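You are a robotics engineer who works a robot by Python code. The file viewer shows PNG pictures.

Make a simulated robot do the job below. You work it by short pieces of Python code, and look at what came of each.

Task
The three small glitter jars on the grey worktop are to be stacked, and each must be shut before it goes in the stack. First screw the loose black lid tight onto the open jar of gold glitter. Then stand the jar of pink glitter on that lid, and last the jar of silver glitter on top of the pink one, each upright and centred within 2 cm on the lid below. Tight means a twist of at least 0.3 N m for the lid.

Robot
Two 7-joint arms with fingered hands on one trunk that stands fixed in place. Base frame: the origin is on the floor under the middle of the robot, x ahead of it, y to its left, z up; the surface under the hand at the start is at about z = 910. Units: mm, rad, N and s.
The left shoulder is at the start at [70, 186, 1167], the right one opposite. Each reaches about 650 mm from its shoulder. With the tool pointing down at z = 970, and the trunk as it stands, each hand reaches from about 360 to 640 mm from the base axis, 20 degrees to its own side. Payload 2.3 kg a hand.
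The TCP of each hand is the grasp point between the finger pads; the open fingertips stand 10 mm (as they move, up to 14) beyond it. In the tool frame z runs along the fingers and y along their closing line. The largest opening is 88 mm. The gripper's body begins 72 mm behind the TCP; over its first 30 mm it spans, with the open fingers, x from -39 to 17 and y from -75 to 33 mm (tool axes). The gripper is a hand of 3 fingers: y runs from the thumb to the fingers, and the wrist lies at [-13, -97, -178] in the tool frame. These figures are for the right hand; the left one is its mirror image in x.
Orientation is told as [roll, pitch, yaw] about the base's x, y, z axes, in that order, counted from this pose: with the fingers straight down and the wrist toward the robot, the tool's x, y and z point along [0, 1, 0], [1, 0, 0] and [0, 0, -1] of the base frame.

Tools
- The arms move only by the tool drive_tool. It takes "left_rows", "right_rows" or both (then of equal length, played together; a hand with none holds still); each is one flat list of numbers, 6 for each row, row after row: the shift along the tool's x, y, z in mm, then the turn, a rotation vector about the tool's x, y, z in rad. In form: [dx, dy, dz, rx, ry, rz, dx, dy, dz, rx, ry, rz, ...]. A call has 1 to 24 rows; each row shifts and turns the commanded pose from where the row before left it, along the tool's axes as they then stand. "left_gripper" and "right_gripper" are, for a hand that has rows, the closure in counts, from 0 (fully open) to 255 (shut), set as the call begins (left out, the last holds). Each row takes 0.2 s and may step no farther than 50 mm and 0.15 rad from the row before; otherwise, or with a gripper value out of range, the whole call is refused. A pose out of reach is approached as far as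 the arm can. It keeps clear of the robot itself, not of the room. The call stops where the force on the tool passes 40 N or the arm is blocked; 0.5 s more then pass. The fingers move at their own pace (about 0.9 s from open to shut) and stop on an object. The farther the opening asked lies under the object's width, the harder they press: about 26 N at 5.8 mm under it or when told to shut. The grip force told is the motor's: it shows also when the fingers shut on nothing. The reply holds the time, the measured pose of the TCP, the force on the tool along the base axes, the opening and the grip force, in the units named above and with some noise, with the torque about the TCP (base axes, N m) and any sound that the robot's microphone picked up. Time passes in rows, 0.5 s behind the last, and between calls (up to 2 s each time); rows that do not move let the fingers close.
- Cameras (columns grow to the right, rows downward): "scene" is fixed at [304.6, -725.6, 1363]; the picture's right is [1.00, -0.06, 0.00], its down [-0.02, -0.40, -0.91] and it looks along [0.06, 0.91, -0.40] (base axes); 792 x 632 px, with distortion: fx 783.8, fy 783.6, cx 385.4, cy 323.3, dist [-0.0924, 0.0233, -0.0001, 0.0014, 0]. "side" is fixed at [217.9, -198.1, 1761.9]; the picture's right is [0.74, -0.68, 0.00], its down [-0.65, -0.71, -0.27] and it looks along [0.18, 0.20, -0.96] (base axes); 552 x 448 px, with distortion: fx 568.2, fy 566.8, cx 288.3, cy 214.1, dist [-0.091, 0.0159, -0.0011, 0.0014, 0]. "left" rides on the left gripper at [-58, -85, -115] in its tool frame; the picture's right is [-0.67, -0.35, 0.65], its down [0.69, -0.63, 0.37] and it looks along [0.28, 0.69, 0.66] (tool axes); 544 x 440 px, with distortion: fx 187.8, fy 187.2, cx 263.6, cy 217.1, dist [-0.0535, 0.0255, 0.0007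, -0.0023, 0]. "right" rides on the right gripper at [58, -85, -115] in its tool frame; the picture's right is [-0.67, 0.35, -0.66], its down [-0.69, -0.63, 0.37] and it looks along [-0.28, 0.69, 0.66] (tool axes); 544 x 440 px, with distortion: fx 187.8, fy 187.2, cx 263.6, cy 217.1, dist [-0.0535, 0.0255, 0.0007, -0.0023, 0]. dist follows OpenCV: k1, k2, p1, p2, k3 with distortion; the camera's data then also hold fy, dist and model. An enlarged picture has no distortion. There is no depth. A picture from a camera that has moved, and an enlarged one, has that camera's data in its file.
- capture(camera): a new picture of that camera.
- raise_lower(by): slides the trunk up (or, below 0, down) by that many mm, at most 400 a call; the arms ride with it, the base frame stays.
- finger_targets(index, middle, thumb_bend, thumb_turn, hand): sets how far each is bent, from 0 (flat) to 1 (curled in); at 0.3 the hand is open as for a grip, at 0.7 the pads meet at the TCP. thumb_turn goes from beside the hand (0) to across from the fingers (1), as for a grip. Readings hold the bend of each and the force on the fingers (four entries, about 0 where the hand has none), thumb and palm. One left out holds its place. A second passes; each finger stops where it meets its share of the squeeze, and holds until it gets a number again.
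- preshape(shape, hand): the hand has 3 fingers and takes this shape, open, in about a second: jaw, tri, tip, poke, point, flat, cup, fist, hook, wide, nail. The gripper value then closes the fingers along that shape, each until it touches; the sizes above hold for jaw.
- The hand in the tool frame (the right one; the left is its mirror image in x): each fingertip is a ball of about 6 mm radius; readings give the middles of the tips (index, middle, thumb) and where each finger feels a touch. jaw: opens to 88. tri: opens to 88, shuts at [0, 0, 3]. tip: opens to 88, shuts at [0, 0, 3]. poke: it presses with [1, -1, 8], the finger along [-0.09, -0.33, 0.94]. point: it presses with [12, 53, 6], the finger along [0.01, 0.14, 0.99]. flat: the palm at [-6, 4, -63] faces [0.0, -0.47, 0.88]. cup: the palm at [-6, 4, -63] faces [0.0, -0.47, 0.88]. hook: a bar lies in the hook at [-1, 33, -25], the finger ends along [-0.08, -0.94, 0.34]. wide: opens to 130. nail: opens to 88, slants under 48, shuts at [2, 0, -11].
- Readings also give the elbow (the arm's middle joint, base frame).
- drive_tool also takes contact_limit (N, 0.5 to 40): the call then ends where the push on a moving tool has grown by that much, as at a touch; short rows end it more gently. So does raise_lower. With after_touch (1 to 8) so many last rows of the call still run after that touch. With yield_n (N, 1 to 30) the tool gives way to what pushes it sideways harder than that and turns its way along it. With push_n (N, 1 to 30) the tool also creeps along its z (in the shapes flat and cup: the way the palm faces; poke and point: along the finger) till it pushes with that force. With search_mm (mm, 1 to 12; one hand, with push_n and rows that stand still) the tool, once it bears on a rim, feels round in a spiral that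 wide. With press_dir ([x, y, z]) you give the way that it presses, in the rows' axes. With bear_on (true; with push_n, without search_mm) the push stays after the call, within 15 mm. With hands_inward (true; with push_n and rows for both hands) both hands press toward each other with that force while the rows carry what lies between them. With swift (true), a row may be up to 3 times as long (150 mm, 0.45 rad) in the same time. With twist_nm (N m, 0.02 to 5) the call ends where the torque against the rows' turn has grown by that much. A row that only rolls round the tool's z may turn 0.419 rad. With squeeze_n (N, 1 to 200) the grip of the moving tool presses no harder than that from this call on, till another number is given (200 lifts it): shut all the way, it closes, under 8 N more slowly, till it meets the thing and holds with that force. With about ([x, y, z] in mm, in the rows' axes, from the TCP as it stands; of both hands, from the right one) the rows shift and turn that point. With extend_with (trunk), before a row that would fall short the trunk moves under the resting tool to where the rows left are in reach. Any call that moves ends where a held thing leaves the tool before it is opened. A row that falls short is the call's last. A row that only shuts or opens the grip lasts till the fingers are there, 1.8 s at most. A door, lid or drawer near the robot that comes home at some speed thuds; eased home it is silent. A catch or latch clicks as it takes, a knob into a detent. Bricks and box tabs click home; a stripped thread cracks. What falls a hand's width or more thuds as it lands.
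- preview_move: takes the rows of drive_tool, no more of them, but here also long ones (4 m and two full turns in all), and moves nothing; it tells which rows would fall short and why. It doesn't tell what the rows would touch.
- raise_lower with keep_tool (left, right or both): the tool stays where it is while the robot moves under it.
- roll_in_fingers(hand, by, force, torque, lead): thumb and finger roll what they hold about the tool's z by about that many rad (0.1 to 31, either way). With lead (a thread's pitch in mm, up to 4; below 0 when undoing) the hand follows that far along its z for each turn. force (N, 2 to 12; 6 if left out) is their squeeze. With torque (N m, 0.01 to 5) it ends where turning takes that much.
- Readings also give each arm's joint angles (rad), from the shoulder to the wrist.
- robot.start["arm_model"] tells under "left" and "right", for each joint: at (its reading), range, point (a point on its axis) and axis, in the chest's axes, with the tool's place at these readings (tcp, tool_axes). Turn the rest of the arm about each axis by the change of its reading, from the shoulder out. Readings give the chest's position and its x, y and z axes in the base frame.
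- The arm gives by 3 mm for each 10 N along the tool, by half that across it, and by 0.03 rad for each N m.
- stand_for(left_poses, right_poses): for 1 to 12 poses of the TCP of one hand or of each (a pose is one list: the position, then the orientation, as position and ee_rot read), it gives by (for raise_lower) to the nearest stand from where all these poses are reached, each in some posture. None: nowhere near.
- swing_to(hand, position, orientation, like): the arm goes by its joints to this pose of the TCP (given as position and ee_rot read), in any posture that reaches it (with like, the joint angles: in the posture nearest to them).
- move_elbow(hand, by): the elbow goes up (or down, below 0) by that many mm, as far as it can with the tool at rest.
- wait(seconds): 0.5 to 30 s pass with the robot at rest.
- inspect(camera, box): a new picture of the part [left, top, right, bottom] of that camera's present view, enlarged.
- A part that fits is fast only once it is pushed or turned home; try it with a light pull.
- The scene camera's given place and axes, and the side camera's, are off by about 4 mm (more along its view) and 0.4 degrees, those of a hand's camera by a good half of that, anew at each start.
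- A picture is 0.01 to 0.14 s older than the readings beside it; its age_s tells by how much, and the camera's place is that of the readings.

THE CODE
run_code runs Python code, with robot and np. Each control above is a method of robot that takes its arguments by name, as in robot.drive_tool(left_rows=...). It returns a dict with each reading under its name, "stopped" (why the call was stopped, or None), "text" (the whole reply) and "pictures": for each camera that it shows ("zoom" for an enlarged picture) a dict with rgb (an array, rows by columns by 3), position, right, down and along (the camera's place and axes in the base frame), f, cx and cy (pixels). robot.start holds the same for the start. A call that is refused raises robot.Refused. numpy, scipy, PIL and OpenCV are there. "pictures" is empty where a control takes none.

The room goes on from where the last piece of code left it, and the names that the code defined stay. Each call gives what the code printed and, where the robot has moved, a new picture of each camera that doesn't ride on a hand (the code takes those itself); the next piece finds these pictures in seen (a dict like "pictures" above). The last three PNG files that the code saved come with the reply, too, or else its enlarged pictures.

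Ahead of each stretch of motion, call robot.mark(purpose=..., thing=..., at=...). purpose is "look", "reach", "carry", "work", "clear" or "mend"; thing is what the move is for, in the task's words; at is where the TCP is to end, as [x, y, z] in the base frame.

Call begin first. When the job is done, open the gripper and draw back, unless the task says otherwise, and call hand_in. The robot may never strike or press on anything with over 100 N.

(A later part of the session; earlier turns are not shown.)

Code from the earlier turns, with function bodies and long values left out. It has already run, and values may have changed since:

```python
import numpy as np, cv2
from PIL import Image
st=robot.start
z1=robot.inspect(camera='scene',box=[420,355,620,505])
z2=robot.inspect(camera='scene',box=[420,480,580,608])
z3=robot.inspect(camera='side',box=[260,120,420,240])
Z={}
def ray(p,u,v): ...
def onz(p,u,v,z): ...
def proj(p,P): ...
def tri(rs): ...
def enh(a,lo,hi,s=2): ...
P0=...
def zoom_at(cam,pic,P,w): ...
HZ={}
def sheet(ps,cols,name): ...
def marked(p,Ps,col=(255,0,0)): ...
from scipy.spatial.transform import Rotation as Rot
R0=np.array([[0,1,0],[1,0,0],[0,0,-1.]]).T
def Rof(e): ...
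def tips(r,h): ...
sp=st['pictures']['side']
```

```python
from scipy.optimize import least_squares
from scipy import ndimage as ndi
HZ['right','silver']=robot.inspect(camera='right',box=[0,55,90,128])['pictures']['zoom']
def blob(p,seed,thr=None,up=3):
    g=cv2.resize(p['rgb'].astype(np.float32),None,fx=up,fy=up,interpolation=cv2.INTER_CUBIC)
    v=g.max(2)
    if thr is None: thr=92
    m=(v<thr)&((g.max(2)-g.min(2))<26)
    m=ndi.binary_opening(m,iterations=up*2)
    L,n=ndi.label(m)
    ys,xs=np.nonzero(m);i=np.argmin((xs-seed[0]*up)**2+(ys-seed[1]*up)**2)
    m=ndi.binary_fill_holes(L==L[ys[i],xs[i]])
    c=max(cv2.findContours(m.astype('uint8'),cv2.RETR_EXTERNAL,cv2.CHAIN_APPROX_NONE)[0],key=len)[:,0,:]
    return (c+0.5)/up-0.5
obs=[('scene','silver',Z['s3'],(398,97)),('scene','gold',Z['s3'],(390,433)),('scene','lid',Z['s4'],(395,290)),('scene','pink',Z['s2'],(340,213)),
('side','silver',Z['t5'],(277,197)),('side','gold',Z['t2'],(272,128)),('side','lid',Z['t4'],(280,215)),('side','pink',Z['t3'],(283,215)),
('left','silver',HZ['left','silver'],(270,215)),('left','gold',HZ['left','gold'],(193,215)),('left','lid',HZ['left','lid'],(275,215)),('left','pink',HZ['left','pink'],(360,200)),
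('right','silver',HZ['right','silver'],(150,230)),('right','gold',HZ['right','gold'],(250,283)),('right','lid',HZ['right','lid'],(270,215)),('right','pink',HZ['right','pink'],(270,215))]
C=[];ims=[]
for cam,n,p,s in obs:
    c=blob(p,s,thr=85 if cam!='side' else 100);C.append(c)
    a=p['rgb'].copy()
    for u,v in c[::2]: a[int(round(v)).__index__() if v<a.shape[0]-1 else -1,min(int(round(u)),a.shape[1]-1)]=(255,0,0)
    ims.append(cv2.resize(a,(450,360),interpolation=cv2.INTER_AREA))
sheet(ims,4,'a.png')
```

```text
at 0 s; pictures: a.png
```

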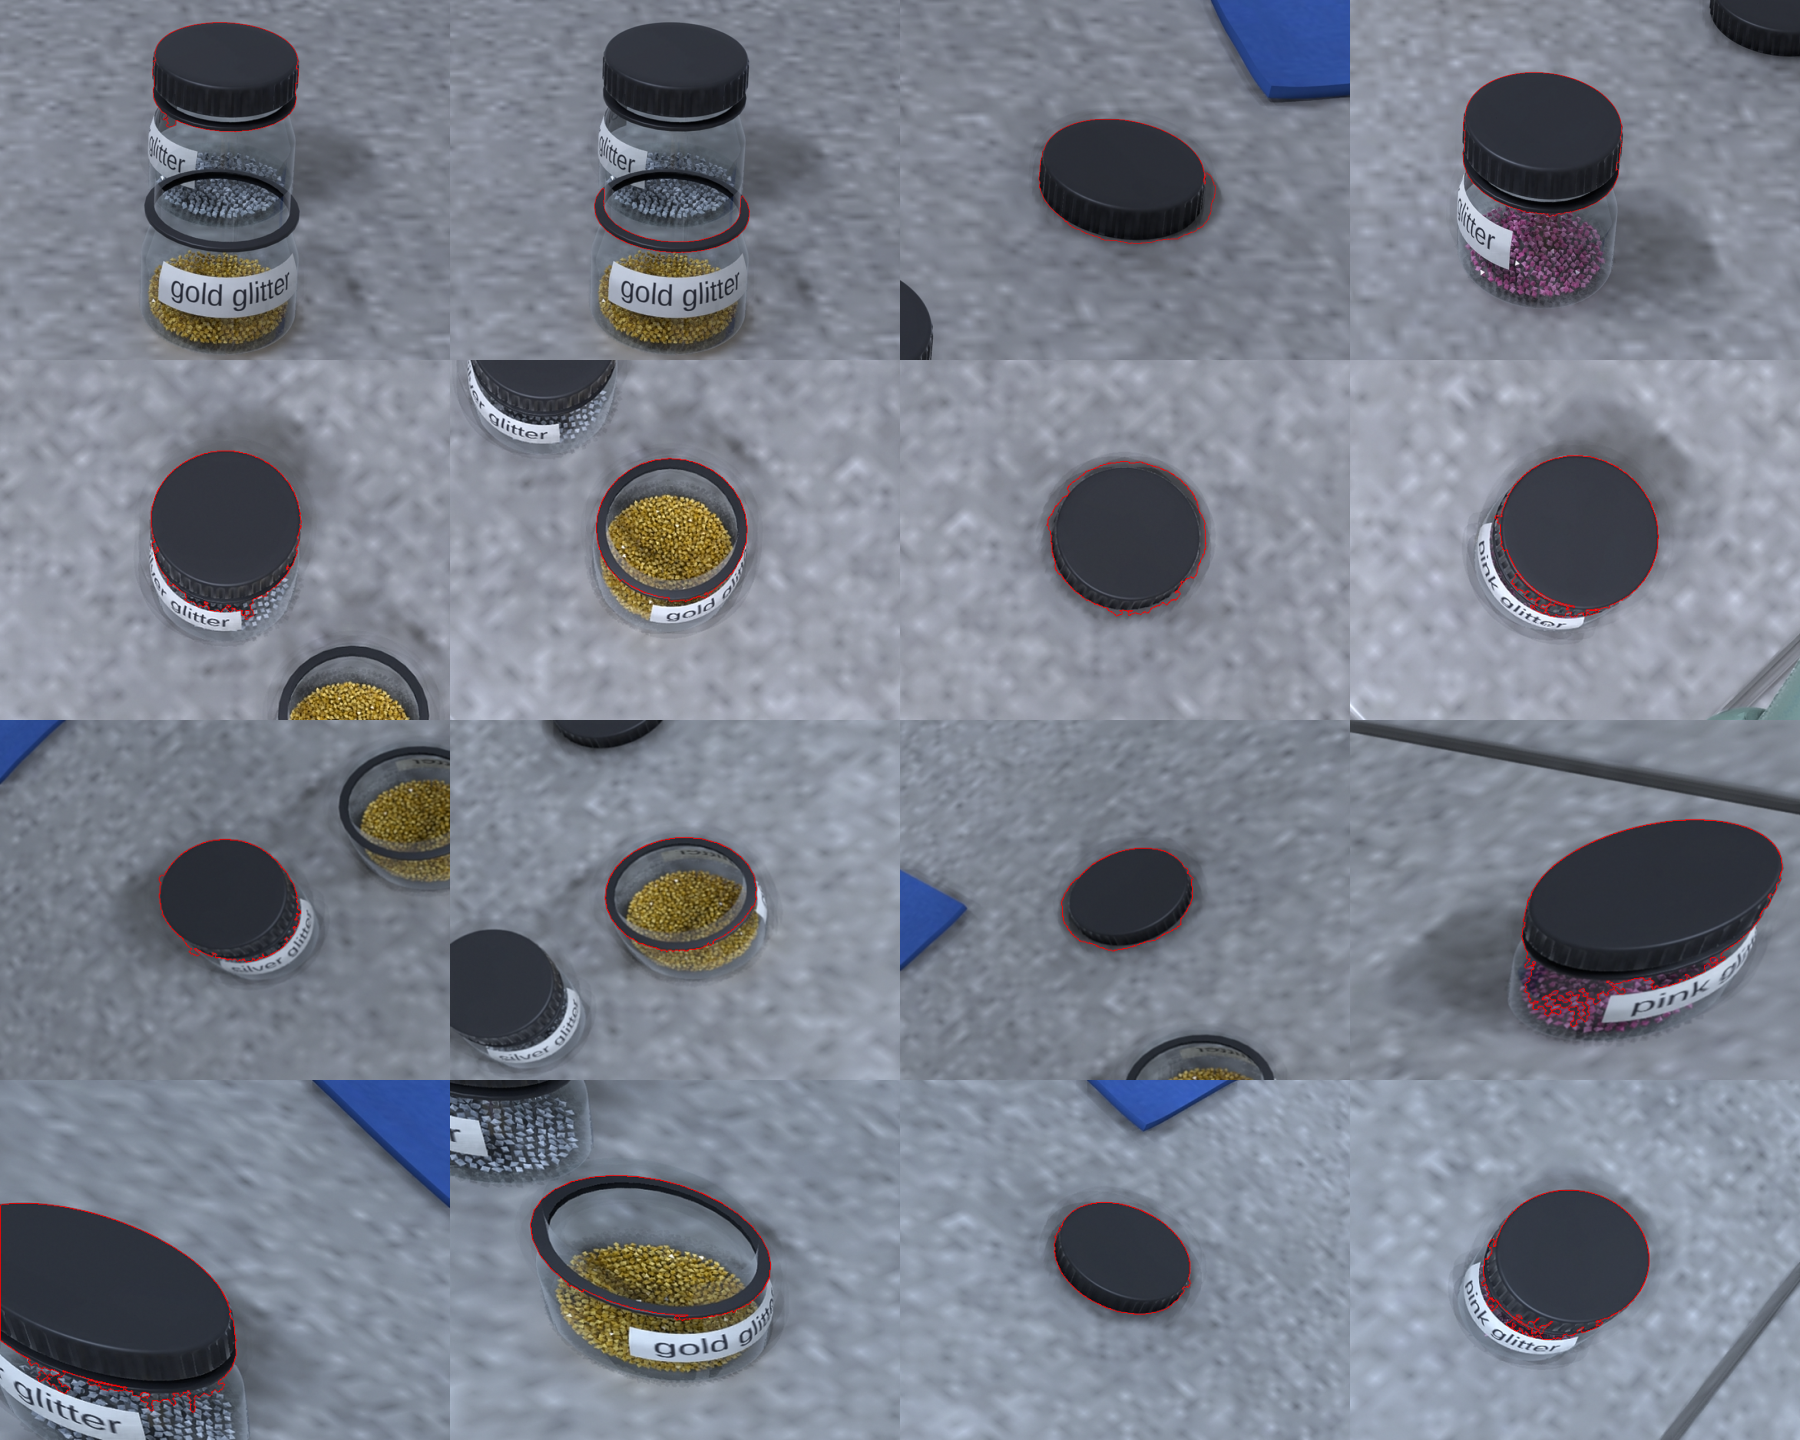

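```python
C=[]
for cam,n,p,s in obs:
    thr={'scene':85,'side':100,'left':78,'right':85}[cam]
    if n=='lid': thr={'scene':66,'side':76,'left':62,'right':75}[cam]
    c=blob(p,s,thr=thr);H,W=p['rgb'].shape[:2]
    c=c[(c[:,0]>2)&(c[:,1]>2)&(c[:,0]<W-3)&(c[:,1]<H-3)]
    C.append(c[np.linspace(0,len(c)-1,120).astype(int)])
def corr(p,d):
    q=dict(p);R=Rot.from_rotvec(d[3:6]).as_matrix()
    q['position']=np.array(p['position'])+d[:3]
    for k in('right','down','along'): q[k]=R@np.array(p[k])
    return q
th=np.linspace(0,2*np.pi,96,endpoint=False)
def circ(x,y,z,r): return np.stack([x+r*np.cos(th),y+r*np.sin(th),z+0*th],1)
NN=np.stack([np.cos(np.linspace(0,2*np.pi,180,endpoint=False)),np.sin(np.linspace(0,2*np.pi,180,endpoint=False))],1)
def hulld(c,uv):
    h=(uv@NN.T).max(0)
    return ((c@NN.T)-h).max(1)
def lidpts(x,y,zt,rl,hl): return np.vstack([circ(x,y,zt,rl-1),circ(x,y,zt-1,rl),circ(x,y,zt-hl,rl)])
def ringpts(x,y,z,rr,tr): return np.vstack([circ(x,y,z,rr),circ(x,y,z-tr,rr)])
cams=['scene','side','left','right']
names=['silver','gold','lid','pink']
def unpack(X):
    D={c:X[6*i:6*i+6]*np.array([1,1,1,1e-3,1e-3,1e-3]) for i,c in enumerate(cams)}
    xy={n:X[24+2*i:26+2*i] for i,n in enumerate(names)}
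    return D,xy,X[32:]
def model(n,xy,g):
    T,rl,hl,rr,a,tr,Hs,Hp=g
    x,y=xy[n]
    if n=='lid': return lidpts(x,y,T+hl,rl,hl)
    if n=='gold': return ringpts(x,y,T+a,rr,tr)
    return np.vstack([lidpts(x,y,T+(Hs if n=='silver' else Hp),rl,hl),ringpts(x,y,T+a,rr,tr)])
tipobs=[('scene',Z['hr'],tips(st,'right')[1],(573,535)),('scene',Z['hr'],tips(st,'right')[2],(164,525)),('scene',Z['hl'],tips(st,'left')[0],(1326-792,570))]
def res(X,usetips=True):
    D,xy,g=unpack(X);out=[]
    for (cam,n,p,s),c in zip(obs,C):
        q=corr(p,D[cam]);M=model(n,xy,g)
        sc=np.dot(M.mean(0)-q['position'],q['along'])/q['f']
        e=hulld(c,proj(q,M))*sc/0.15
        out.append(np.sign(e)*np.sqrt(np.log1p(e*e))*0.5)
    for c in cams:
        sp_,sr=(4,0.4) if c in('scene','side') else (2.3,0.25)
        out.append(D[c][:3]/sp_);out.append(D[c][3:]/np.radians(sr))
    if usetips:
        for cam,p,P,uv in tipobs:
            q=corr(p,D[cam]);sc=np.dot(P-q['position'],q['along'])/q['f']
            out.append((proj(q,P)[0]-uv)*sc/1.5)
    return np.concatenate(out)
# start from points fit
X0=np.zeros(40);X0[24:32]=[443,42,431,-31,534,-90,422,-211];X0[32:]=[897,23,11,23.5,40,2,54,54]
def res0(X):
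    D,xy,g=unpack(X);out=[]
    for (cam,n,p,s),c in zip(obs,C):
        q=corr(p,D[cam]);M=model(n,xy,g)
        sc=np.dot(M.mean(0)-q['position'],q['along'])/q['f']
        e=hulld(c,proj(q,M))*sc
        out.append(np.sign(e)*np.sqrt(2*(np.sqrt(1+e*e)-1)))
    for c in cams:
        sp_,sr=(4,0.4) if c in('scene','side') else (2.3,0.25)
        out.append(D[c][:3]/sp_);out.append(D[c][3:]/np.radians(sr))
    out.append((g[1:]-X0[33:])/1.0)
    return np.concatenate(out)
import time;t0=time.time()
s0=least_squares(res0,X0,diff_step=None,max_nfev=15)
s1=least_squares(res,s0.x,max_nfev=25)
D,xy,g=unpack(s1.x)
np.set_printoptions(precision=2,suppress=True,linewidth=160)
print(time.time()-t0,s1.cost)
for c in cams: print(c,D[c][:3],np.degrees(D[c][3:]))
print(xy,g)
print(res(s1.x)[-6:])
cov=np.linalg.inv(s1.jac.T@s1.jac);print(np.sqrt(np.diag(cov))[24:])
ims=[]
for (cam,n,p,s),c in zip(obs,C):
    a=p['rgb'].copy()
    for u,v in proj(corr(p,D[cam]),model(n,xy,g)): cv2.circle(a,(int(round(u)),int(round(v))),1,(255,0,0),-1)
    ims.append(cv2.resize(a,(450,360),interpolation=cv2.INTER_AREA))
sheet(ims,4,'a.png')
```

```text
9.218090772628784 415.2818979890786
scene [2.8  5.22 3.35] [0.42 0.09 0.2 ]
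side [-3.52  2.23 -0.53] [-0.11 -0.32  0.09]
left [ 0.26 -1.73 -1.01] [ 0.02 -0.01  0.08]
right [ 0.75 -0.05  1.82] [-0.08 -0.07 -0.03]
{'silver': array([440.11,  38.84]), 'gold': array([428.33, -32.67]), 'lid': array([530.03, -90.25]), 'pink': array([ 420.75, -209.65])} [911.98  23.06  10.92  23.14  38.49   1.12  53.24  53.41]
[ 0.58 -0.28  0.45 -0.25 -0.83 -0.01]
[1.05 1.91 0.98 1.72 1.21 1.67 0.94 1.42 1.7  0.1  0.11 0.1  0.27 0.13 0.3  0.31]
at 0 s; pictures: a.png
```

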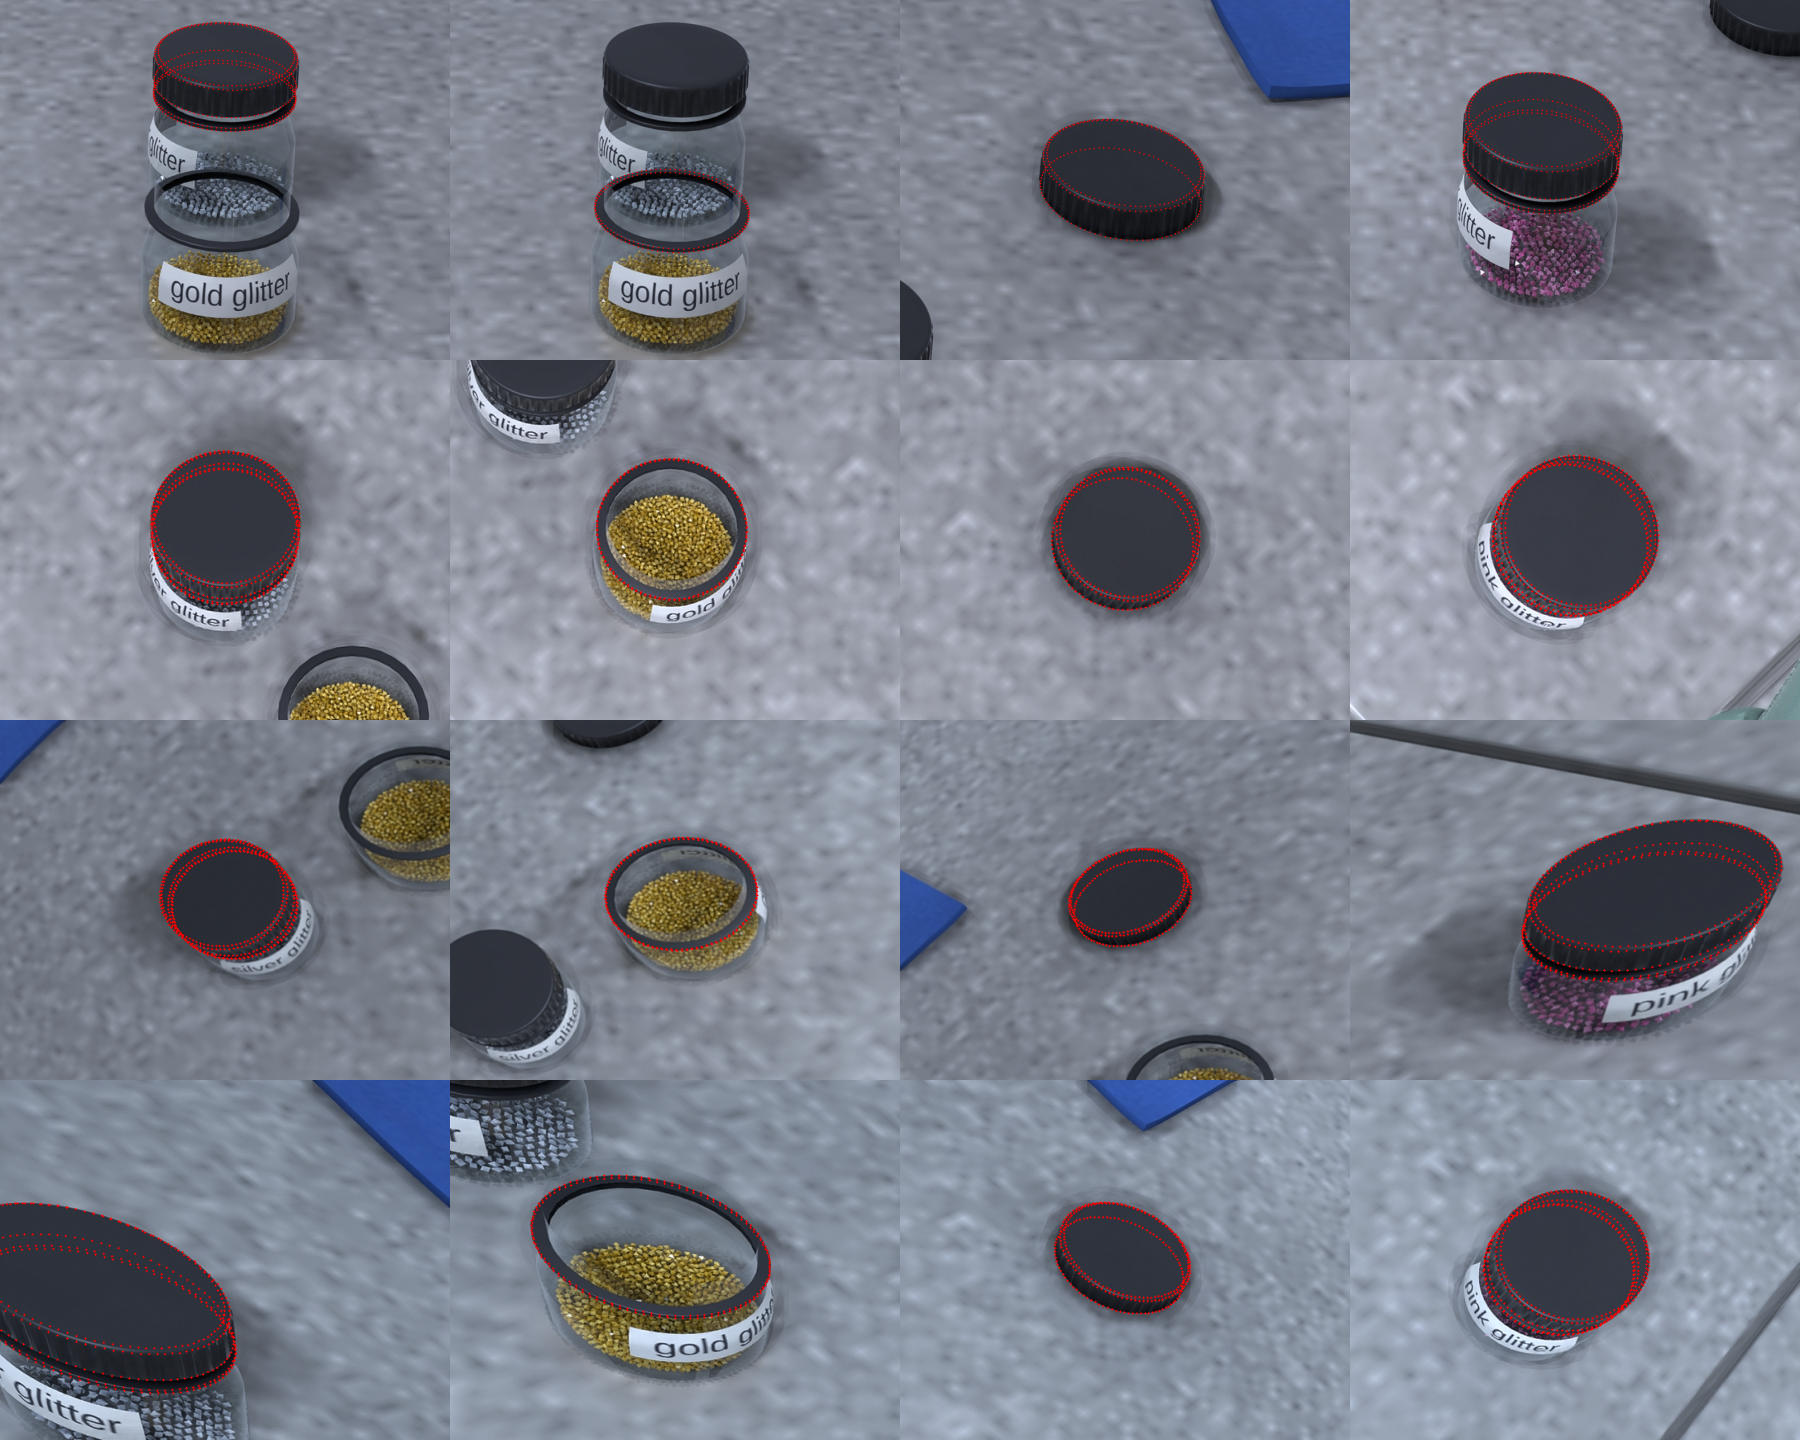

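```python
T=911.5
def Rdown(yaw): return Rof([0,0,np.radians(yaw)])
def Rside(az,tilt):
    a,t=np.radians([az,tilt]);z=np.array([np.cos(a)*np.cos(t),np.sin(a)*np.cos(t),-np.sin(t)])
    y=np.array([np.sin(a),-np.cos(a),0]);return np.stack([np.cross(y,z),y,z],1)
def eul(R): return Rot.from_matrix(R@R0.T).as_euler('xyz')
def pose(r,h): return np.array(r[h+'_position'],float),Rof(r[h+'_ee_rot'])
def rows_from(p,R,poses):
    out=[]
    for q,S in poses:
        out+=list(R.T@(np.array(q)-p))+list(Rot.from_matrix(R.T@S).as_rotvec());p,R=np.array(q,float),S
    return [float(v) for v in out]
G=np.array([*xy['gold'],T]);Ld=np.array([*xy['lid'],T]);Pk=np.array([*xy['pink'],T]);Sv=np.array([*xy['silver'],T])
up=np.array([0,0,1.])
cur=st
for y0 in (0,30,60):
    ps=[(Ld+60*up,Rdown(y0)),(Ld+11*up,Rdown(y0)),(Ld+80*up,Rdown(y0)),(G+80*up,Rdown(y0)),(G+55*up,Rdown(y0))]+[(G+55*up,Rdown(y0-20*i)) for i in range(1,13)]
    r=robot.preview_move(left_rows=rows_from(*pose(cur,'left'),ps));print(y0,r['text'])
for az in (30,45,60,75,90):
    R=Rside(az,20);hz=np.array([np.cos(np.radians(az)),np.sin(np.radians(az)),0])
    ps=[(G+60*up-70*hz,R),(G+20*up,R)]
    r=robot.preview_move(right_rows=rows_from(*pose(cur,'right'),ps));print(az,r['text'])
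sp=corr(st['pictures']['side'],D['side'])
for uv in[(160,112),(200,163),(320,322),(395,140),(255,22)]: print(uv,onz(sp,*uv,T))
```

```text
0 left hand would fall short: row 1, 2, 3, 9, 10, 11, 12, 13, 14, 15, 16, 17 (row 1: joint 2 at its end (1 is at the shoulder); short by 11.0 mm and 0.0 rad; no clear posture reaches the last pose from here; it does with the tool turned by [-0.454, -0.262, 0.0] rad about the base axes; with extend_with the robot looks for a place from which the rows are in reach)
left fingertips at the last pose, as now bent (base frame): [[408.0, 13.0, 965.0], [395.0, 7.0, 964.0], [453.0, -75.0, 966.0]]
30 left hand would fall short: row 1, 2, 3, 4, 10, 11, 12, 13, 14, 15, 16, 17 (row 1: joint 2 at its end (1 is at the shoulder); short by 60.0 mm and 0.087 rad; no clear posture reaches the last pose from here; with extend_with the robot looks for a place from which the rows are in reach)
left fingertips at the last pose, as now bent (base frame): [[388.0, -3.0, 965.0], [380.0, -14.0, 964.0], [471.0, -57.0, 966.0]]
60 left hand would fall short: row 1, 2, 3, 4, 12, 13, 14, 15, 16, 17 (row 1: joint 2 at its end (1 is at the shoulder); short by 104.0 mm and 0.314 rad; no clear posture reaches the last pose from here; with extend_with the robot looks for a place from which the rows are in reach)
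left fingertips at the last pose, as now bent (base frame): [[379.0, -27.0, 965.0], [378.0, -41.0, 964.0], [478.0, -32.0, 966.0]]
30 right hand would fall short: row 1, 2 (row 1: joint 4 at its end (1 is at the shoulder); short by 182.0 mm and 1.047 rad; another posture of the arm reaches the last pose; with extend_with the robot looks for a place from which the rows are in reach)
right fingertips at the last pose, as now bent (base frame): [[453.0, -73.0, 936.0], [450.0, -76.0, 922.0], [401.0, 11.0, 931.0]]
45 right hand would fall short: row 1, 2 (row 1: joint 4 at its end (1 is at the shoulder); short by 155.0 mm and 0.855 rad; another posture of the arm reaches the last pose; with extend_with the robot looks for a place from which the rows are in reach)
right fingertips at the last pose, as now bent (base frame): [[462.0, -65.0, 936.0], [460.0, -68.0, 922.0], [390.0, 4.0, 931.0]]
60 right hand would fall short: row 1, 2 (row 1: joint 4 at its end (1 is at the shoulder); short by 94.0 mm and 0.489 rad; another posture of the arm reaches the last pose; with extend_with the robot looks for a place from which the rows are in reach)
right fingertips at the last pose, as now bent (base frame): [[469.0, -54.0, 936.0], [468.0, -58.0, 922.0], [382.0, -7.0, 931.0]]
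75 every row is in reach
right fingertips at the last pose, as now bent (base frame): [[473.0, -42.0, 936.0], [473.0, -46.0, 922.0], [377.0, -19.0, 931.0]]
90 every row is in reach
right fingertips at the last pose, as now bent (base frame): [[474.0, -29.0, 936.0], [475.0, -33.0, 922.0], [375.0, -32.0, 931.0]]
(160, 112) [342.03 251.27 911.5 ]
(200, 163) [333.29 137.1  911.5 ]
(320, 322) [ 302.74 -175.42  911.5 ]
(395, 140) [592.83 -44.87 911.5 ]
(255, 22) [572.04 275.22 911.5 ]
at 0 s; pictures: scene, side
```

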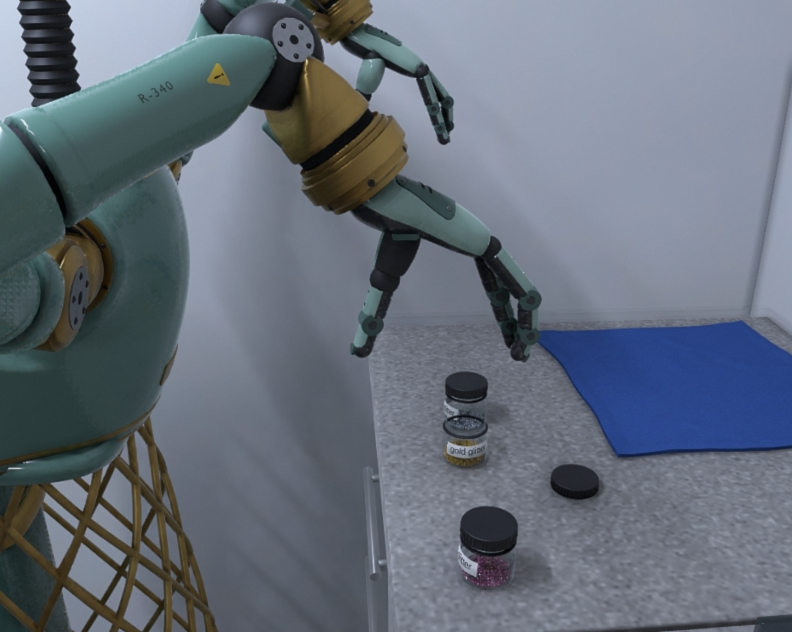

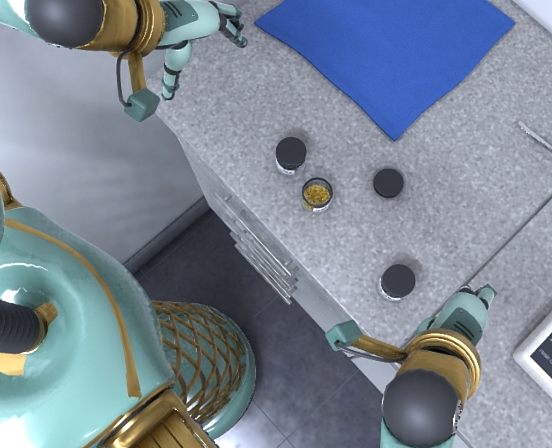

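```python
AM=st['arm_model']
def rodr(a,t):
    K=np.array([[0,-a[2],a[1]],[a[2],0,-a[0]],[-a[1],a[0],0]]);return np.eye(3)+np.sin(t)*K+(1-np.cos(t))*K@K
MD={h:dict(at=np.array(AM[h]['at']),rng=np.array(AM[h]['range']),pt=np.array(AM[h]['point']),ax=np.array([np.array(a)/np.linalg.norm(a) for a in AM[h]['axis']]),tcp=np.array(AM[h]['tcp']),R=Rot.from_matrix(np.array(AM[h]['tool_axes']).T).as_matrix()) for h in('left','right')}
CH=np.array(st['chest position']);CR=Rot.from_matrix(np.array(st['chest axes']).T).as_matrix()
def fk(h,q,dz=0):
    m=MD[h];R=CR.copy();t=CH+np.array([0,0,dz]);pts=[];axs=[]
    for i in range(7):
        pts.append(R@m['pt'][i]+t);axs.append(R@m['ax'][i])
        Ri=rodr(m['ax'][i],q[i]-m['at'][i]);ti=m['pt'][i]-Ri@m['pt'][i]
        t=R@ti+t;R=R@Ri
    return R@m['tcp']+t,R@m['R'],np.array(pts),np.array(axs)
def ik(h,p,R,q0,dz=0,it=60,marg=0.03):
    m=MD[h];q=np.array(q0,float);lo=m['rng'][:,0]+marg;hi=m['rng'][:,1]-marg
    for k in range(it):
        P,S,pts,axs=fk(h,q,dz)
        e=np.r_[(p-P)/200,Rot.from_matrix(R@S.T).as_rotvec()]
        if np.abs(e).max()<1e-3: return q,True
        J=np.vstack([np.cross(axs,P-pts).T/200,axs.T]);free=np.ones(7,bool)
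        for _ in range(3):
            Jf=J*free;dq=Jf.T@np.linalg.solve(Jf@Jf.T+2e-3*np.eye(6),e)
            bad=((q<=lo+1e-6)&(dq<0))|((q>=hi-1e-6)&(dq>0))
            if not bad.any():break
            free&=~bad
        dq*=min(1,0.3/np.abs(dq).max());q=np.clip(q+dq,lo,hi)
    return q,False
for h in('left','right'): print(fk(h,st[h+'_joint angles'])[0],st[h+'_position'],fk(h,st[h+'_joint angles'])[2][[1,3,5]])
rng=np.random.default_rng(0)
def sols(h,p,R,dz=0,n=12):
    m=MD[h];out=[]
    for k in range(n):
        q0=m['at'] if k==0 else m['rng'][:,0]+rng.random(7)*(m['rng'][:,1]-m['rng'][:,0])
        q,ok=ik(h,p,R,q0,dz)
        if ok: out.append(q)
    return out
t0=time.time()
for dz in(-60,0,60,110):
    print('dz',dz)
    for nm,P in(('lid',Ld+10*up),('gold',G+53*up)):
        s=''
        for y in range(60,-200,-15):
            q,ok=ik('left',P,Rdown(y),MD['left']['at'],dz,it=80)
            s+=f' {y}' if ok else ' .'
        print(' left',nm,s)
    for nm,P in(('lid',Ld+10*up),('gold',G+53*up)):
        s=''
        for y in range(195,-75,-15):
            q,ok=ik('right',P,Rdown(y),MD['right']['at'],dz,it=80)
            s+=f' {y}' if ok else ' .'
        print(' right',nm,s)
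    for nm,P in(('gold',G+20*up),('pink',Pk+20*up)):
        s=''
        for az in range(15,136,15):
            q,ok=ik('right',P,Rside(az,20),MD['right']['at'],dz,it=80)
            s+=f' {az}' if ok else ' .'
        print(' right side',nm,s)
print(time.time()-t0)
```

```text
[ 361.68  102.92 1221.23] [364.3, 100.4, 1220.7] [[  70.24  186.59 1166.53]
 [ 172.85  298.11 1339.48]
 [ 264.31  115.77 1398.74]]
[ 363.17 -267.12 1154.41] [368.4, -268.6, 1153.6] [[  70.16 -185.31 1166.54]
 [ 103.01 -393.97 1257.29]
 [ 265.95 -279.9  1332.07]]
dz -60
 left lid  . . . . . . -30 . . . . . . . . . . .
 left gold  . 45 30 15 0 -15 -30 -45 -60 . . -105 -120 . . . . .
 right lid  . . . . . . . . . 60 45 30 15 0 -15 -30 -45 -60
 right gold  . . . . . 120 105 90 75 60 45 30 15 0 -15 -30 -45 -60
 right side gold  . . . . 75 90 105 120 135
 right side pink  . . . 60 . . 105 120 .
dz 0
 left lid  . . . . . . . . . . . . . . . . . .
 left gold  . 45 30 15 0 -15 -30 -45 -60 . . -105 -120 . . . . .
 right lid  . . . . . . . . . 60 45 30 15 0 -15 -30 -45 -60
 right gold  . . . . . 120 105 90 75 60 45 30 15 0 -15 -30 -45 -60
 right side gold  . . . . 75 90 105 120 .
 right side pink  . . . 60 . . 105 . .
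dz 60
 left lid  . . . . . . . . . . . . . . . . . .
 left gold  . 45 30 15 0 -15 -30 -45 -60 . -90 -105 . . . . . .
 right lid  . . . . . . . . . 60 45 30 15 0 -15 -30 -45 .
 right gold  . . . . . 120 105 90 75 60 45 30 15 0 -15 -30 -45 -60
 right side gold  . . . . 75 90 105 120 .
 right side pink  . . . . . . . . .
dz 110
 left lid  . . . . . . . . . . . . . . . . . .
 left gold  . 45 30 15 0 -15 -30 -45 -60 . -90 -105 . . . . . .
 right lid  . . . . . . . . . . 45 30 15 0 -15 -30 . .
 right gold  . . . . . . 105 90 75 60 45 30 15 0 -15 -30 -45 -60
 right side gold  . . . . 75 90 105 . .
 right side pink  . . . . . . . . .
17.36501669883728
at 0 s; pictures: none, as the robot has not moved
```

```python
def ikc(h,p,R,q0,dz=0,it=40):
    # IK that keeps away from joint limits in the null space
    m=MD[h];q=np.array(q0,float);lo,hi=m['rng'].T
    for k in range(it):
        P,S,pts,axs=fk(h,q,dz)
        e=np.r_[(p-P)/200,Rot.from_matrix(R@S.T).as_rotvec()]
        J=np.vstack([np.cross(axs,P-pts).T/200,axs.T])
        Ji=J.T@np.linalg.inv(J@J.T+1e-3*np.eye(6))
        gr=np.maximum(0,0.35-(q-lo))-np.maximum(0,0.35-(hi-q))
        n=np.linalg.svd(J)[2][-1]
        dq=Ji@e+n*(n@gr)*0.8
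        dq*=min(1,0.3/max(np.abs(dq).max(),1e-9));q=np.clip(q+dq,lo,hi)
    P,S,pts,axs=fk(h,q,dz)
    return q,np.linalg.norm(p-P),Rot.from_matrix(R@S.T).magnitude(),pts
for dz in(-40,-80):
    print('dz',dz)
    q=MD['left']['at']
    q,_,_,_=ikc('left',G+53*up,Rdown(0),q,dz)
    qs=q
    for ys in(range(0,76,15),range(0,-181,-15)):
        q=qs
        for y in ys:
            q,e,a,pts=ikc('left',G+53*up,Rdown(y),q,dz,25);print(y,q,round(e,1),round(a,2),pts[3].round(),pts[5].round())
for dz in(0,-40,-60,-80,-120):
  for y in(-20,-30,-40):
    for off in (0,8):
        d=np.array([np.cos(np.radians(y)),np.sin(np.radians(y)),0])
        q,e,a,pts=ikc('left',Ld+10*up-off*d,Rdown(y),qs,dz,50);print('lid',dz,y,off,q,round(e,1),round(a,3),pts[3].round())
```

```text
dz -40
0 [ 2.11 -0.02  1.03  1.64  1.41  1.05 -1.4 ] 0.0 0.0 [ 272.  162. 1234.] [ 332.  -20. 1142.]
15 [ 2.01 -0.08  1.14  1.53  1.4   1.31 -1.25] 0.0 0.0 [ 279.  147. 1215.] [ 332.  -45. 1142.]
30 [ 1.85 -0.14  1.3   1.36  1.32  1.61 -1.13] 0.0 0.0 [ 286.  132. 1183.] [ 338.  -70. 1142.]
45 [ 1.83 -0.27  1.29  1.13  1.41  1.71 -1.01] 0.0 0.0 [ 279.  105. 1176.] [ 351.  -92. 1142.]
60 [ 1.82 -0.4   1.2   0.83  1.55  1.78 -0.95] 6.4 0.02 [ 268.   77. 1169.] [ 374. -105. 1144.]
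75 [ 1.74 -0.4   1.13  0.44  1.62  1.9  -0.93] 70.5 0.18 [ 271.   78. 1152.] [ 435.  -58. 1150.]
0 [ 2.11 -0.02  1.03  1.64  1.41  1.05 -1.4 ] 0.0 0.0 [ 272.  162. 1234.] [ 332.  -20. 1142.]
-15 [ 2.1   0.08  1.03  1.71  1.35  0.89 -1.63] 0.0 0.0 [ 274.  186. 1232.] [ 338.    5. 1142.]
-30 [ 2.07  0.18  1.03  1.71  1.38  0.73 -1.96] 0.0 0.0 [ 276.  207. 1226.] [ 351.   27. 1142.]
-45 [ 2.02  0.25  1.06  1.66  1.56  0.62 -2.43] 0.0 0.0 [ 279.  223. 1215.] [ 369.   45. 1142.]
-60 [ 1.73  0.35  1.42  1.56  1.61  0.84 -2.96] 0.0 0.0 [ 291.  244. 1158.] [ 391.   58. 1142.]
-75 [ 1.45  0.3   1.83  1.38  1.58  1.14 -3.  ] 13.5 0.42 [ 295.  232. 1106.] [ 417.   63. 1144.]
-90 [ 1.38  0.13  2.05  1.08  1.59  1.37 -3.  ] 27.5 0.85 [ 297.  197. 1093.] [ 450.   59. 1146.]
-105 [ 1.54 -0.21  2.15  0.27  1.63  1.55 -3.  ] 47.0 1.5 [ 290.  121. 1132.] [ 490.   49. 1145.]
-120 [ 1.5  -0.2   2.18  0.31  1.63  1.67 -3.  ] 47.8 1.69 [ 291.  123. 1125.] [ 489.   47. 1137.]
-135 [ 1.54 -0.27  2.19  0.16  1.63  1.77 -3.  ] 61.4 1.97 [ 286.  107. 1133.] [ 488.   41. 1132.]
-150 [ 1.54 -0.31  2.19  0.08  1.63  1.9  -3.  ] 78.0 2.21 [ 283.   99. 1134.] [ 486.   38. 1124.]
-165 [ 1.45 -0.21  2.19  0.38  1.64  1.99 -2.92] 93.5 2.32 [ 290.  119. 1113.] [ 482.   30. 1122.]
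-180 [ 1.52 -0.34  2.16  0.08  1.61  2.01 -3.  ] 97.4 2.62 [ 280.   92. 1128.] [ 481.   26. 1115.]
dz -80
0 [ 2.19  0.01  1.1   1.61  1.52  1.1  -1.52] 0.0 0.0 [ 262.  168. 1212.] [ 332.  -20. 1142.]
15 [ 2.14 -0.08  1.16  1.5   1.54  1.32 -1.34] 0.0 0.0 [ 266.  148. 1200.] [ 332.  -45. 1142.]
30 [ 1.99 -0.15  1.31  1.33  1.45  1.61 -1.2 ] 0.0 0.0 [ 277.  131. 1171.] [ 338.  -70. 1142.]
45 [ 1.98 -0.28  1.27  1.1   1.54  1.72 -1.08] 0.0 0.0 [ 270.  103. 1165.] [ 351.  -92. 1142.]
60 [ 1.96 -0.4   1.16  0.78  1.68  1.81 -1.03] 13.1 0.04 [ 261.   78. 1155.] [ 379.  -99. 1146.]
75 [ 1.88 -0.4   1.07  0.45  1.76  1.94 -0.97] 66.3 0.18 [ 267.   79. 1138.] [ 429.  -58. 1153.]
0 [ 2.19  0.01  1.1   1.61  1.52  1.1  -1.52] 0.0 0.0 [ 262.  168. 1212.] [ 332.  -20. 1142.]
-15 [ 2.17  0.12  1.11  1.68  1.48  0.96 -1.77] 0.0 0.0 [ 266.  194. 1207.] [ 338.    5. 1142.]
-30 [ 2.12  0.22  1.14  1.68  1.52  0.83 -2.1 ] 0.0 0.0 [ 270.  215. 1197.] [ 351.   27. 1142.]
-45 [ 2.04  0.29  1.2   1.63  1.66  0.77 -2.54] 0.0 0.0 [ 275.  231. 1181.] [ 369.   45. 1142.]
-60 [ 1.73  0.35  1.59  1.53  1.62  1.01 -2.98] 0.0 0.0 [ 290.  243. 1122.] [ 391.   58. 1142.]
-75 [ 1.5   0.26  1.94  1.35  1.58  1.27 -3.  ] 13.0 0.4 [ 297.  226. 1079.] [ 417.   63. 1143.]
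-90 [ 1.45  0.1   2.13  1.05  1.59  1.47 -3.  ] 26.4 0.82 [ 300.  191. 1072.] [ 449.   59. 1146.]
-105 [ 1.63 -0.21  2.2   0.26  1.63  1.62 -3.  ] 45.1 1.45 [ 289.  120. 1113.] [ 487.   50. 1144.]
-120 [ 1.57 -0.17  2.22  0.39  1.65  1.73 -3.  ] 44.8 1.6 [ 293.  130. 1100.] [ 486.   49. 1135.]
-135 [ 1.56 -0.19  2.23  0.37  1.67  1.82 -2.98] 58.7 1.83 [ 292.  126. 1098.] [ 486.   45. 1129.]
-150 [ 1.63 -0.31  2.21  0.07  1.66  1.96 -3.  ] 75.8 2.17 [ 281.   99. 1113.] [ 485.   41. 1121.]
-165 [ 1.52 -0.21  2.23  0.37  1.68  2.   -2.92] 85.4 2.28 [ 291.  121. 1090.] [ 484.   37. 1115.]
-180 [ 1.58 -0.32  2.23  0.07  1.68  2.01 -3.  ] 89.3 2.57 [ 282.   98. 1103.] [ 486.   38. 1099.]
lid 0 -20 0 [ 1.41 -0.4   1.38  0.22  1.39  0.8  -2.69] 25.2 0.044 [ 269.   76. 1131.]
lid 0 -20 8 [ 1.43 -0.3   1.43  0.53  1.21  0.86 -2.48] 0.0 0.0 [ 280.   97. 1134.]
lid 0 -30 0 [ 1.41 -0.4   1.43  0.17  1.55  0.76 -3.  ] 16.1 0.049 [ 269.   76. 1130.]
lid 0 -30 8 [ 1.45 -0.27  1.37  0.52  1.43  0.77 -2.76] 0.0 0.0 [ 283.  105. 1136.]
lid 0 -40 0 [ 1.42 -0.25  1.45  0.47  1.55  0.75 -3.  ] 11.2 0.1 [ 284.  109. 1131.]
lid 0 -40 8 [ 1.41 -0.3   1.51  0.36  1.56  0.78 -3.  ] 5.9 0.184 [ 280.   98. 1132.]
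lid -40 -20 0 [ 1.53 -0.36  1.44  0.41  1.34  0.91 -2.6 ] 0.0 0.0 [ 276.   85. 1115.]
lid -40 -20 8 [ 1.55 -0.26  1.43  0.64  1.27  0.94 -2.45] 0.0 0.0 [ 286.  107. 1118.]
lid -40 -30 0 [ 1.53 -0.33  1.44  0.39  1.51  0.86 -2.89] 0.0 0.0 [ 279.   90. 1114.]
lid -40 -30 8 [ 1.56 -0.22  1.4   0.63  1.45  0.86 -2.72] 0.0 0.0 [ 289.  115. 1120.]
lid -40 -40 0 [ 1.5  -0.32  1.55  0.33  1.58  0.86 -3.  ] 6.1 0.202 [ 280.   93. 1112.]
lid -40 -40 8 [ 1.52 -0.22  1.5   0.52  1.56  0.85 -3.  ] 2.3 0.072 [ 288.  113. 1114.]
lid -60 -20 0 [ 1.58 -0.34  1.45  0.44  1.37  0.95 -2.6 ] 0.0 0.0 [ 278.   88. 1106.]
lid -60 -20 8 [ 1.6  -0.25  1.44  0.65  1.31  0.97 -2.46] 0.0 0.0 [ 286.  108. 1110.]
lid -60 -30 0 [ 1.58 -0.32  1.45  0.42  1.52  0.9  -2.87] 0.0 0.0 [ 281.   94. 1106.]
lid -60 -30 8 [ 1.61 -0.21  1.41  0.65  1.48  0.89 -2.72] 0.0 0.0 [ 289.  116. 1111.]
lid -60 -40 0 [ 1.55 -0.36  1.6   0.25  1.6   0.91 -3.  ] 7.9 0.255 [ 276.   84. 1103.]
lid -60 -40 8 [ 1.57 -0.21  1.52  0.55  1.56  0.9  -3.  ] 2.0 0.061 [ 289.  116. 1105.]
lid -80 -20 0 [ 1.63 -0.35  1.46  0.44  1.41  0.99 -2.62] 0.0 0.0 [ 277.   87. 1097.]
lid -80 -20 8 [ 1.65 -0.25  1.44  0.65  1.36  1.01 -2.48] 0.0 0.0 [ 286.  108. 1101.]
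lid -80 -30 0 [ 1.63 -0.32  1.48  0.42  1.54  0.94 -2.88] 0.0 0.0 [ 280.   93. 1096.]
lid -80 -30 8 [ 1.65 -0.21  1.43  0.64  1.51  0.93 -2.74] 0.0 0.0 [ 289.  116. 1102.]
lid -80 -40 0 [ 1.6  -0.37  1.62  0.23  1.61  0.96 -3.  ] 8.2 0.264 [ 275.   82. 1093.]
lid -80 -40 8 [ 1.61 -0.21  1.55  0.54  1.57  0.94 -3.  ] 2.1 0.066 [ 289.  115. 1095.]
lid -120 -20 0 [ 1.73 -0.4   1.46  0.27  1.54  1.06 -2.75] 11.4 0.022 [ 270.   76. 1076.]
lid -120 -20 8 [ 1.75 -0.28  1.46  0.58  1.46  1.07 -2.56] 0.0 0.0 [ 281.  102. 1082.]
lid -120 -30 0 [ 1.71 -0.4   1.53  0.22  1.61  1.03 -3.  ] 2.2 0.018 [ 270.   76. 1074.]
lid -120 -30 8 [ 1.74 -0.24  1.49  0.57  1.56  1.02 -2.8 ] 0.0 0.0 [ 285.  110. 1080.]
lid -120 -40 0 [ 1.69 -0.31  1.62  0.35  1.62  1.03 -3.  ] 5.9 0.182 [ 279.   95. 1073.]
lid -120 -40 8 [ 1.69 -0.26  1.62  0.45  1.6   1.04 -3.  ] 4.1 0.126 [ 284.  106. 1074.]
at 0 s; pictures: none, as the robot has not moved
```

```python
from scipy.spatial.transform import Slerp
def interp(a,b,n):
    s=Slerp([0,1],Rot.from_matrix([a[1],b[1]]))
    return [(a[0]+(b[0]-a[0])*t,s(t).as_matrix()) for t in np.linspace(0,1,n+1)[1:]]
def follow(h,q,poses,dz,show=True):
    for p,R in poses:
        q,e,a,pts=ikc(h,p,R,q,dz,12)
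        if show: print(p.round(),q,round(e,1),round(a,2),'elb',pts[3].round(),'wr',pts[5].round())
    return q
for az in(65,75):
    print(az)
    R=Rside(az,20);hz=np.array([np.cos(np.radians(az)),np.sin(np.radians(az)),0])
    a=pose(st,'right');b=(G+90*up-45*hz,R);c=(G+20*up,R)
    q=follow('right',MD['right']['at'],interp(a,b,8)+interp(b,c,2),-40)
    for s in sols('right',*c,-40,14): print('   sol',s,fk('right',s,-40)[2][3].round())
```

```text
65
[ 374. -244. 1135.] [ 2.62  1.24  1.19  1.96 -1.41 -1.44  0.81] 0.0 0.0 elb [ 124. -395. 1204.] wr [ 270. -279. 1305.]
[ 379. -220. 1116.] [ 2.57  1.31  1.17  2.08 -1.45 -1.29  1.  ] 0.0 0.0 elb [ 121. -401. 1189.] wr [ 267. -274. 1276.]
[ 384. -195. 1097.] [ 2.51  1.36  1.14  2.2  -1.55 -1.13  1.2 ] 0.0 0.0 elb [ 118. -405. 1175.] wr [ 264. -267. 1244.]
[ 389. -171. 1078.] [ 2.43  1.4   1.08  2.31 -1.71 -0.96  1.43] 0.0 0.0 elb [ 117. -407. 1164.] wr [ 261. -258. 1209.]
[ 394. -147. 1059.] [ 2.32  1.4   1.02  2.41 -2.   -0.79  1.76] 0.0 0.0 elb [ 121. -407. 1157.] wr [ 257. -246. 1172.]
[ 399. -122. 1040.] [ 2.15  1.35  0.98  2.47 -2.46 -0.69  2.23] 0.0 0.0 elb [ 135. -404. 1153.] wr [ 254. -230. 1132.]
[ 404.  -98. 1021.] [ 1.49  1.29  1.46  2.48 -2.86 -0.77  2.54] 1.2 0.01 elb [ 155. -399. 1117.] wr [ 251. -211. 1092.]
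[ 409.  -73. 1002.] [ 0.59  1.06  2.23  2.46 -2.86 -0.87  2.44] 28.0 0.21 elb [ 152. -376. 1028.] wr [ 246. -187. 1053.]
[419. -53. 966.] [ 0.24  0.73  2.51  2.33 -2.86 -0.83  2.04] 26.7 0.2 elb [ 131. -327.  956.] wr [ 257. -168. 1018.]
[428. -33. 932.] [ 0.09  0.46  2.57  2.18 -2.86 -0.74  1.74] 48.0 0.24 elb [ 108. -275.  918.] wr [ 260. -139.  979.]
   sol [ 0.75  0.85  1.79  2.16 -0.34  0.83 -0.4 ] [ 188. -342. 1007.]
   sol [ 1.32  0.8   1.12  2.16 -0.45  0.99  0.08] [ 236. -336. 1073.]
   sol [ 0.44  0.76  2.16  2.16 -0.22  0.75 -0.74] [ 158. -328.  969.]
   sol [ 1.52  0.7   0.87  2.16  2.67 -1.08 -2.86] [ 255. -320. 1103.]
   sol [ 1.2   0.83  1.26  2.16 -0.44  0.95 -0.02] [ 226. -340. 1059.]
75
[ 374. -245. 1135.] [ 2.62  1.24  1.18  1.94 -1.39 -1.43  0.78] 0.0 0.0 elb [ 125. -394. 1205.] wr [ 273. -281. 1307.]
[ 380. -220. 1116.] [ 2.56  1.3   1.16  2.03 -1.4  -1.28  0.92] 0.0 0.0 elb [ 123. -400. 1191.] wr [ 275. -280. 1278.]
[ 387. -196. 1097.] [ 2.5   1.35  1.13  2.13 -1.46 -1.11  1.07] 0.0 0.0 elb [ 121. -404. 1177.] wr [ 276. -276. 1247.]
[ 393. -172. 1078.] [ 2.41  1.39  1.08  2.21 -1.57 -0.92  1.23] 0.0 0.0 elb [ 120. -406. 1166.] wr [ 276. -271. 1212.]
[ 399. -148. 1059.] [ 2.31  1.39  1.02  2.28 -1.76 -0.7   1.46] 0.0 0.0 elb [ 122. -407. 1158.] wr [ 277. -262. 1174.]
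[ 405. -124. 1040.] [ 2.16  1.36  0.97  2.33 -2.13 -0.5   1.85] 0.0 0.0 elb [ 133. -405. 1153.] wr [ 277. -250. 1135.]
[ 411. -100. 1021.] [ 1.6   1.32  1.36  2.33 -2.64 -0.45  2.29] 0.0 0.0 elb [ 149. -401. 1124.] wr [ 278. -235. 1093.]
[ 417.  -76. 1002.] [ 0.59  1.12  2.3   2.29 -2.75 -0.53  2.15] 0.1 0.0 elb [ 147. -383. 1038.] wr [ 279. -217. 1050.]
[423. -54. 966.] [ 0.38  0.88  2.43  2.2  -2.78 -0.56  1.94] 0.0 0.0 elb [ 145. -353.  988.] wr [ 285. -195. 1016.]
[428. -33. 932.] [ 0.26  0.67  2.49  2.07 -2.8  -0.54  1.73] 0.0 0.0 elb [ 137. -317.  950.] wr [ 290. -173.  980.]
   sol [ 0.28  0.69  2.47  2.07 -2.82 -0.53  1.77] [ 139. -320.  953.]
   sol [ 0.98  0.93  1.57  2.07  2.75 -0.55  2.92] [ 199. -355. 1041.]
   sol [ 1.03  0.93  1.52  2.07  2.72 -0.56  2.97] [ 202. -355. 1046.]
   sol [ 1.95 -0.25 -0.12  2.07 -0.48  1.49  1.49] [ 285. -131. 1189.]
   sol [ 1.49  0.83  0.95  2.07 -0.63  0.73  0.31] [ 237. -341. 1100.]
   sol [ 1.37  0.87  1.1   2.07  2.56 -0.68 -2.96] [ 227. -348. 1084.]
   sol [ 0.29  0.7   2.45  2.07 -2.83 -0.53  1.79] [ 140. -321.  955.]
   sol [ 1.04  0.93  1.5   2.07 -0.43  0.57 -0.16] [ 203. -355. 1047.]
at 0 s; pictures: none, as the robot has not moved
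```

```python
AZ=62;TL=19
RS=Rside(AZ,TL);hz=np.array([np.cos(np.radians(AZ)),np.sin(np.radians(AZ)),0])
pre=G+85*up-55*hz
qn=np.array([1.3,0.85,1.2,2.2,-0.5,0.95,0.0])
q1,e,a,pts=ikc('right',pre,RS,qn,-40,40);print(q1,e,a,pts[3])
q0=MD['right']['at']
for t in np.linspace(0,1,11):
    P,S,pts,_=fk('right',q0+(q1-q0)*t,-40);print(round(t,1),P.round(),'z',S[:,2],'tips low',min((P+S@np.array(v))[2] for v in([5,49,2],[-9,50,3],[0,-50,1])).round(),'elb',pts[3].round(),'wr',pts[5].round())
print('then')
q=follow('right',q1,[(G+20*up,RS),(G+25*up-50*hz,RS),(Pk+25*up-50*hz,RS),(Pk+20*up,RS),(Pk+90*up,RS),(G+75*up,RS)],-40)
print(robot.stand_for(left_poses=[list(Ld+11*up-4*np.array([.906,-.42,0]))+[0,0,np.radians(-25)],list(G+55*up)+[0,0,np.radians(40)],list(G+55*up)+[0,0,np.radians(-55)]],right_poses=[list(G+20*up)+list(eul(RS))]*3))
for off in(0,4,8):
    d=np.array([.906,-.42,0])
    print(off,robot.preview_move(left_rows=rows_from(*pose(st,'left'),[(Ld+60*up-off*d,Rdown(-25)),(Ld+10*up-off*d,Rdown(-25))]))['text'])
```

```text
[ 1.45  1.14  1.19  2.49 -0.28  0.97 -0.08] 1.007709450048092e-08 2.6747772771055023e-11 [ 183.13 -384.27 1103.84]
0.0 [ 363. -267. 1115.] z [ 0.  0. -1.] tips low 1112.0 elb [ 103. -394. 1217.] wr [ 266. -280. 1292.]
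0.1 [ 369. -210. 1092.] z [-0.02  0.14 -0.99] tips low 1089.0 elb [ 116. -393. 1214.] wr [ 280. -268. 1265.]
0.2 [ 366. -156. 1078.] z [-0.06  0.3  -0.95] tips low 1074.0 elb [ 129. -392. 1208.] wr [ 291. -257. 1237.]
0.3 [ 359. -109. 1072.] z [-0.1   0.48 -0.87] tips low 1065.0 elb [ 142. -391. 1200.] wr [ 297. -246. 1208.]
0.4 [ 353.  -71. 1075.] z [-0.13  0.64 -0.76] tips low 1063.0 elb [ 153. -390. 1190.] wr [ 299. -236. 1180.]
0.5 [ 353.  -45. 1080.] z [-0.13  0.78 -0.61] tips low 1065.0 elb [ 163. -389. 1179.] wr [ 296. -226. 1152.]
0.6 [ 361.  -31. 1084.] z [-0.08  0.88 -0.46] tips low 1068.0 elb [ 171. -388. 1166.] wr [ 290. -217. 1125.]
0.7 [ 374.  -30. 1081.] z [ 0.02  0.94 -0.33] tips low 1066.0 elb [ 177. -387. 1152.] wr [ 281. -209. 1101.]
0.8 [ 389.  -39. 1065.] z [ 0.16  0.95 -0.26] tips low 1054.0 elb [ 182. -386. 1136.] wr [ 268. -201. 1078.]
0.9 [ 401.  -56. 1037.] z [ 0.31  0.92 -0.25] tips low 1031.0 elb [ 184. -385. 1120.] wr [ 253. -194. 1059.]
1.0 [403. -81. 997.] z [ 0.44  0.83 -0.33] tips low 987.0 elb [ 183. -384. 1104.] wr [ 236. -188. 1042.]
then
[428. -33. 932.] [ 1.25  0.79  1.18  2.17 -0.46  1.07  0.06] 0.0 0.0 elb [ 235. -332. 1062.] wr [ 262. -139.  977.]
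[405. -77. 936.] [ 1.25  1.03  1.13  2.3  -0.58  0.98  0.09] 0.0 0.0 elb [ 196. -370. 1075.] wr [ 238. -183.  982.]
[ 397. -254.  936.] [ 1.32  1.63  1.11  1.99 -1.75  0.38  1.24] 0.0 0.0 elb [  74. -415. 1115.] wr [ 231. -360.  982.]
[ 421. -210.  932.] [ 1.34  1.46  1.09  2.04 -1.22  0.44  0.75] 0.0 0.0 elb [ 113. -410. 1105.] wr [ 254. -316.  977.]
[ 421. -210. 1002.] [ 1.44  1.62  1.31  2.21 -0.47  0.22  0.09] 0.0 0.0 elb [  80. -415. 1119.] wr [ 254. -316. 1047.]
[428. -33. 986.] [ 1.3   0.86  1.37  2.32 -0.21  1.08 -0.15] 0.0 0.0 elb [ 229. -344. 1078.] wr [ 262. -139. 1032.]
{'stopped': None, 'text': 'by: None', 'by': None, 'pictures': {}}
0 every row is in reach
left fingertips at the last pose, as now bent (base frame): [[572.0, -115.0, 920.0], [579.0, -102.0, 919.0], [485.0, -68.0, 921.0]]
4 every row is in reach
left fingertips at the last pose, as now bent (base frame): [[568.0, -113.0, 920.0], [575.0, -101.0, 919.0], [481.0, -66.0, 921.0]]
8 every row is in reach
left fingertips at the last pose, as now bent (base frame): [[565.0, -111.0, 920.0], [572.0, -99.0, 919.0], [477.0, -65.0, 921.0]]
at 0 s; pictures: scene, side
```

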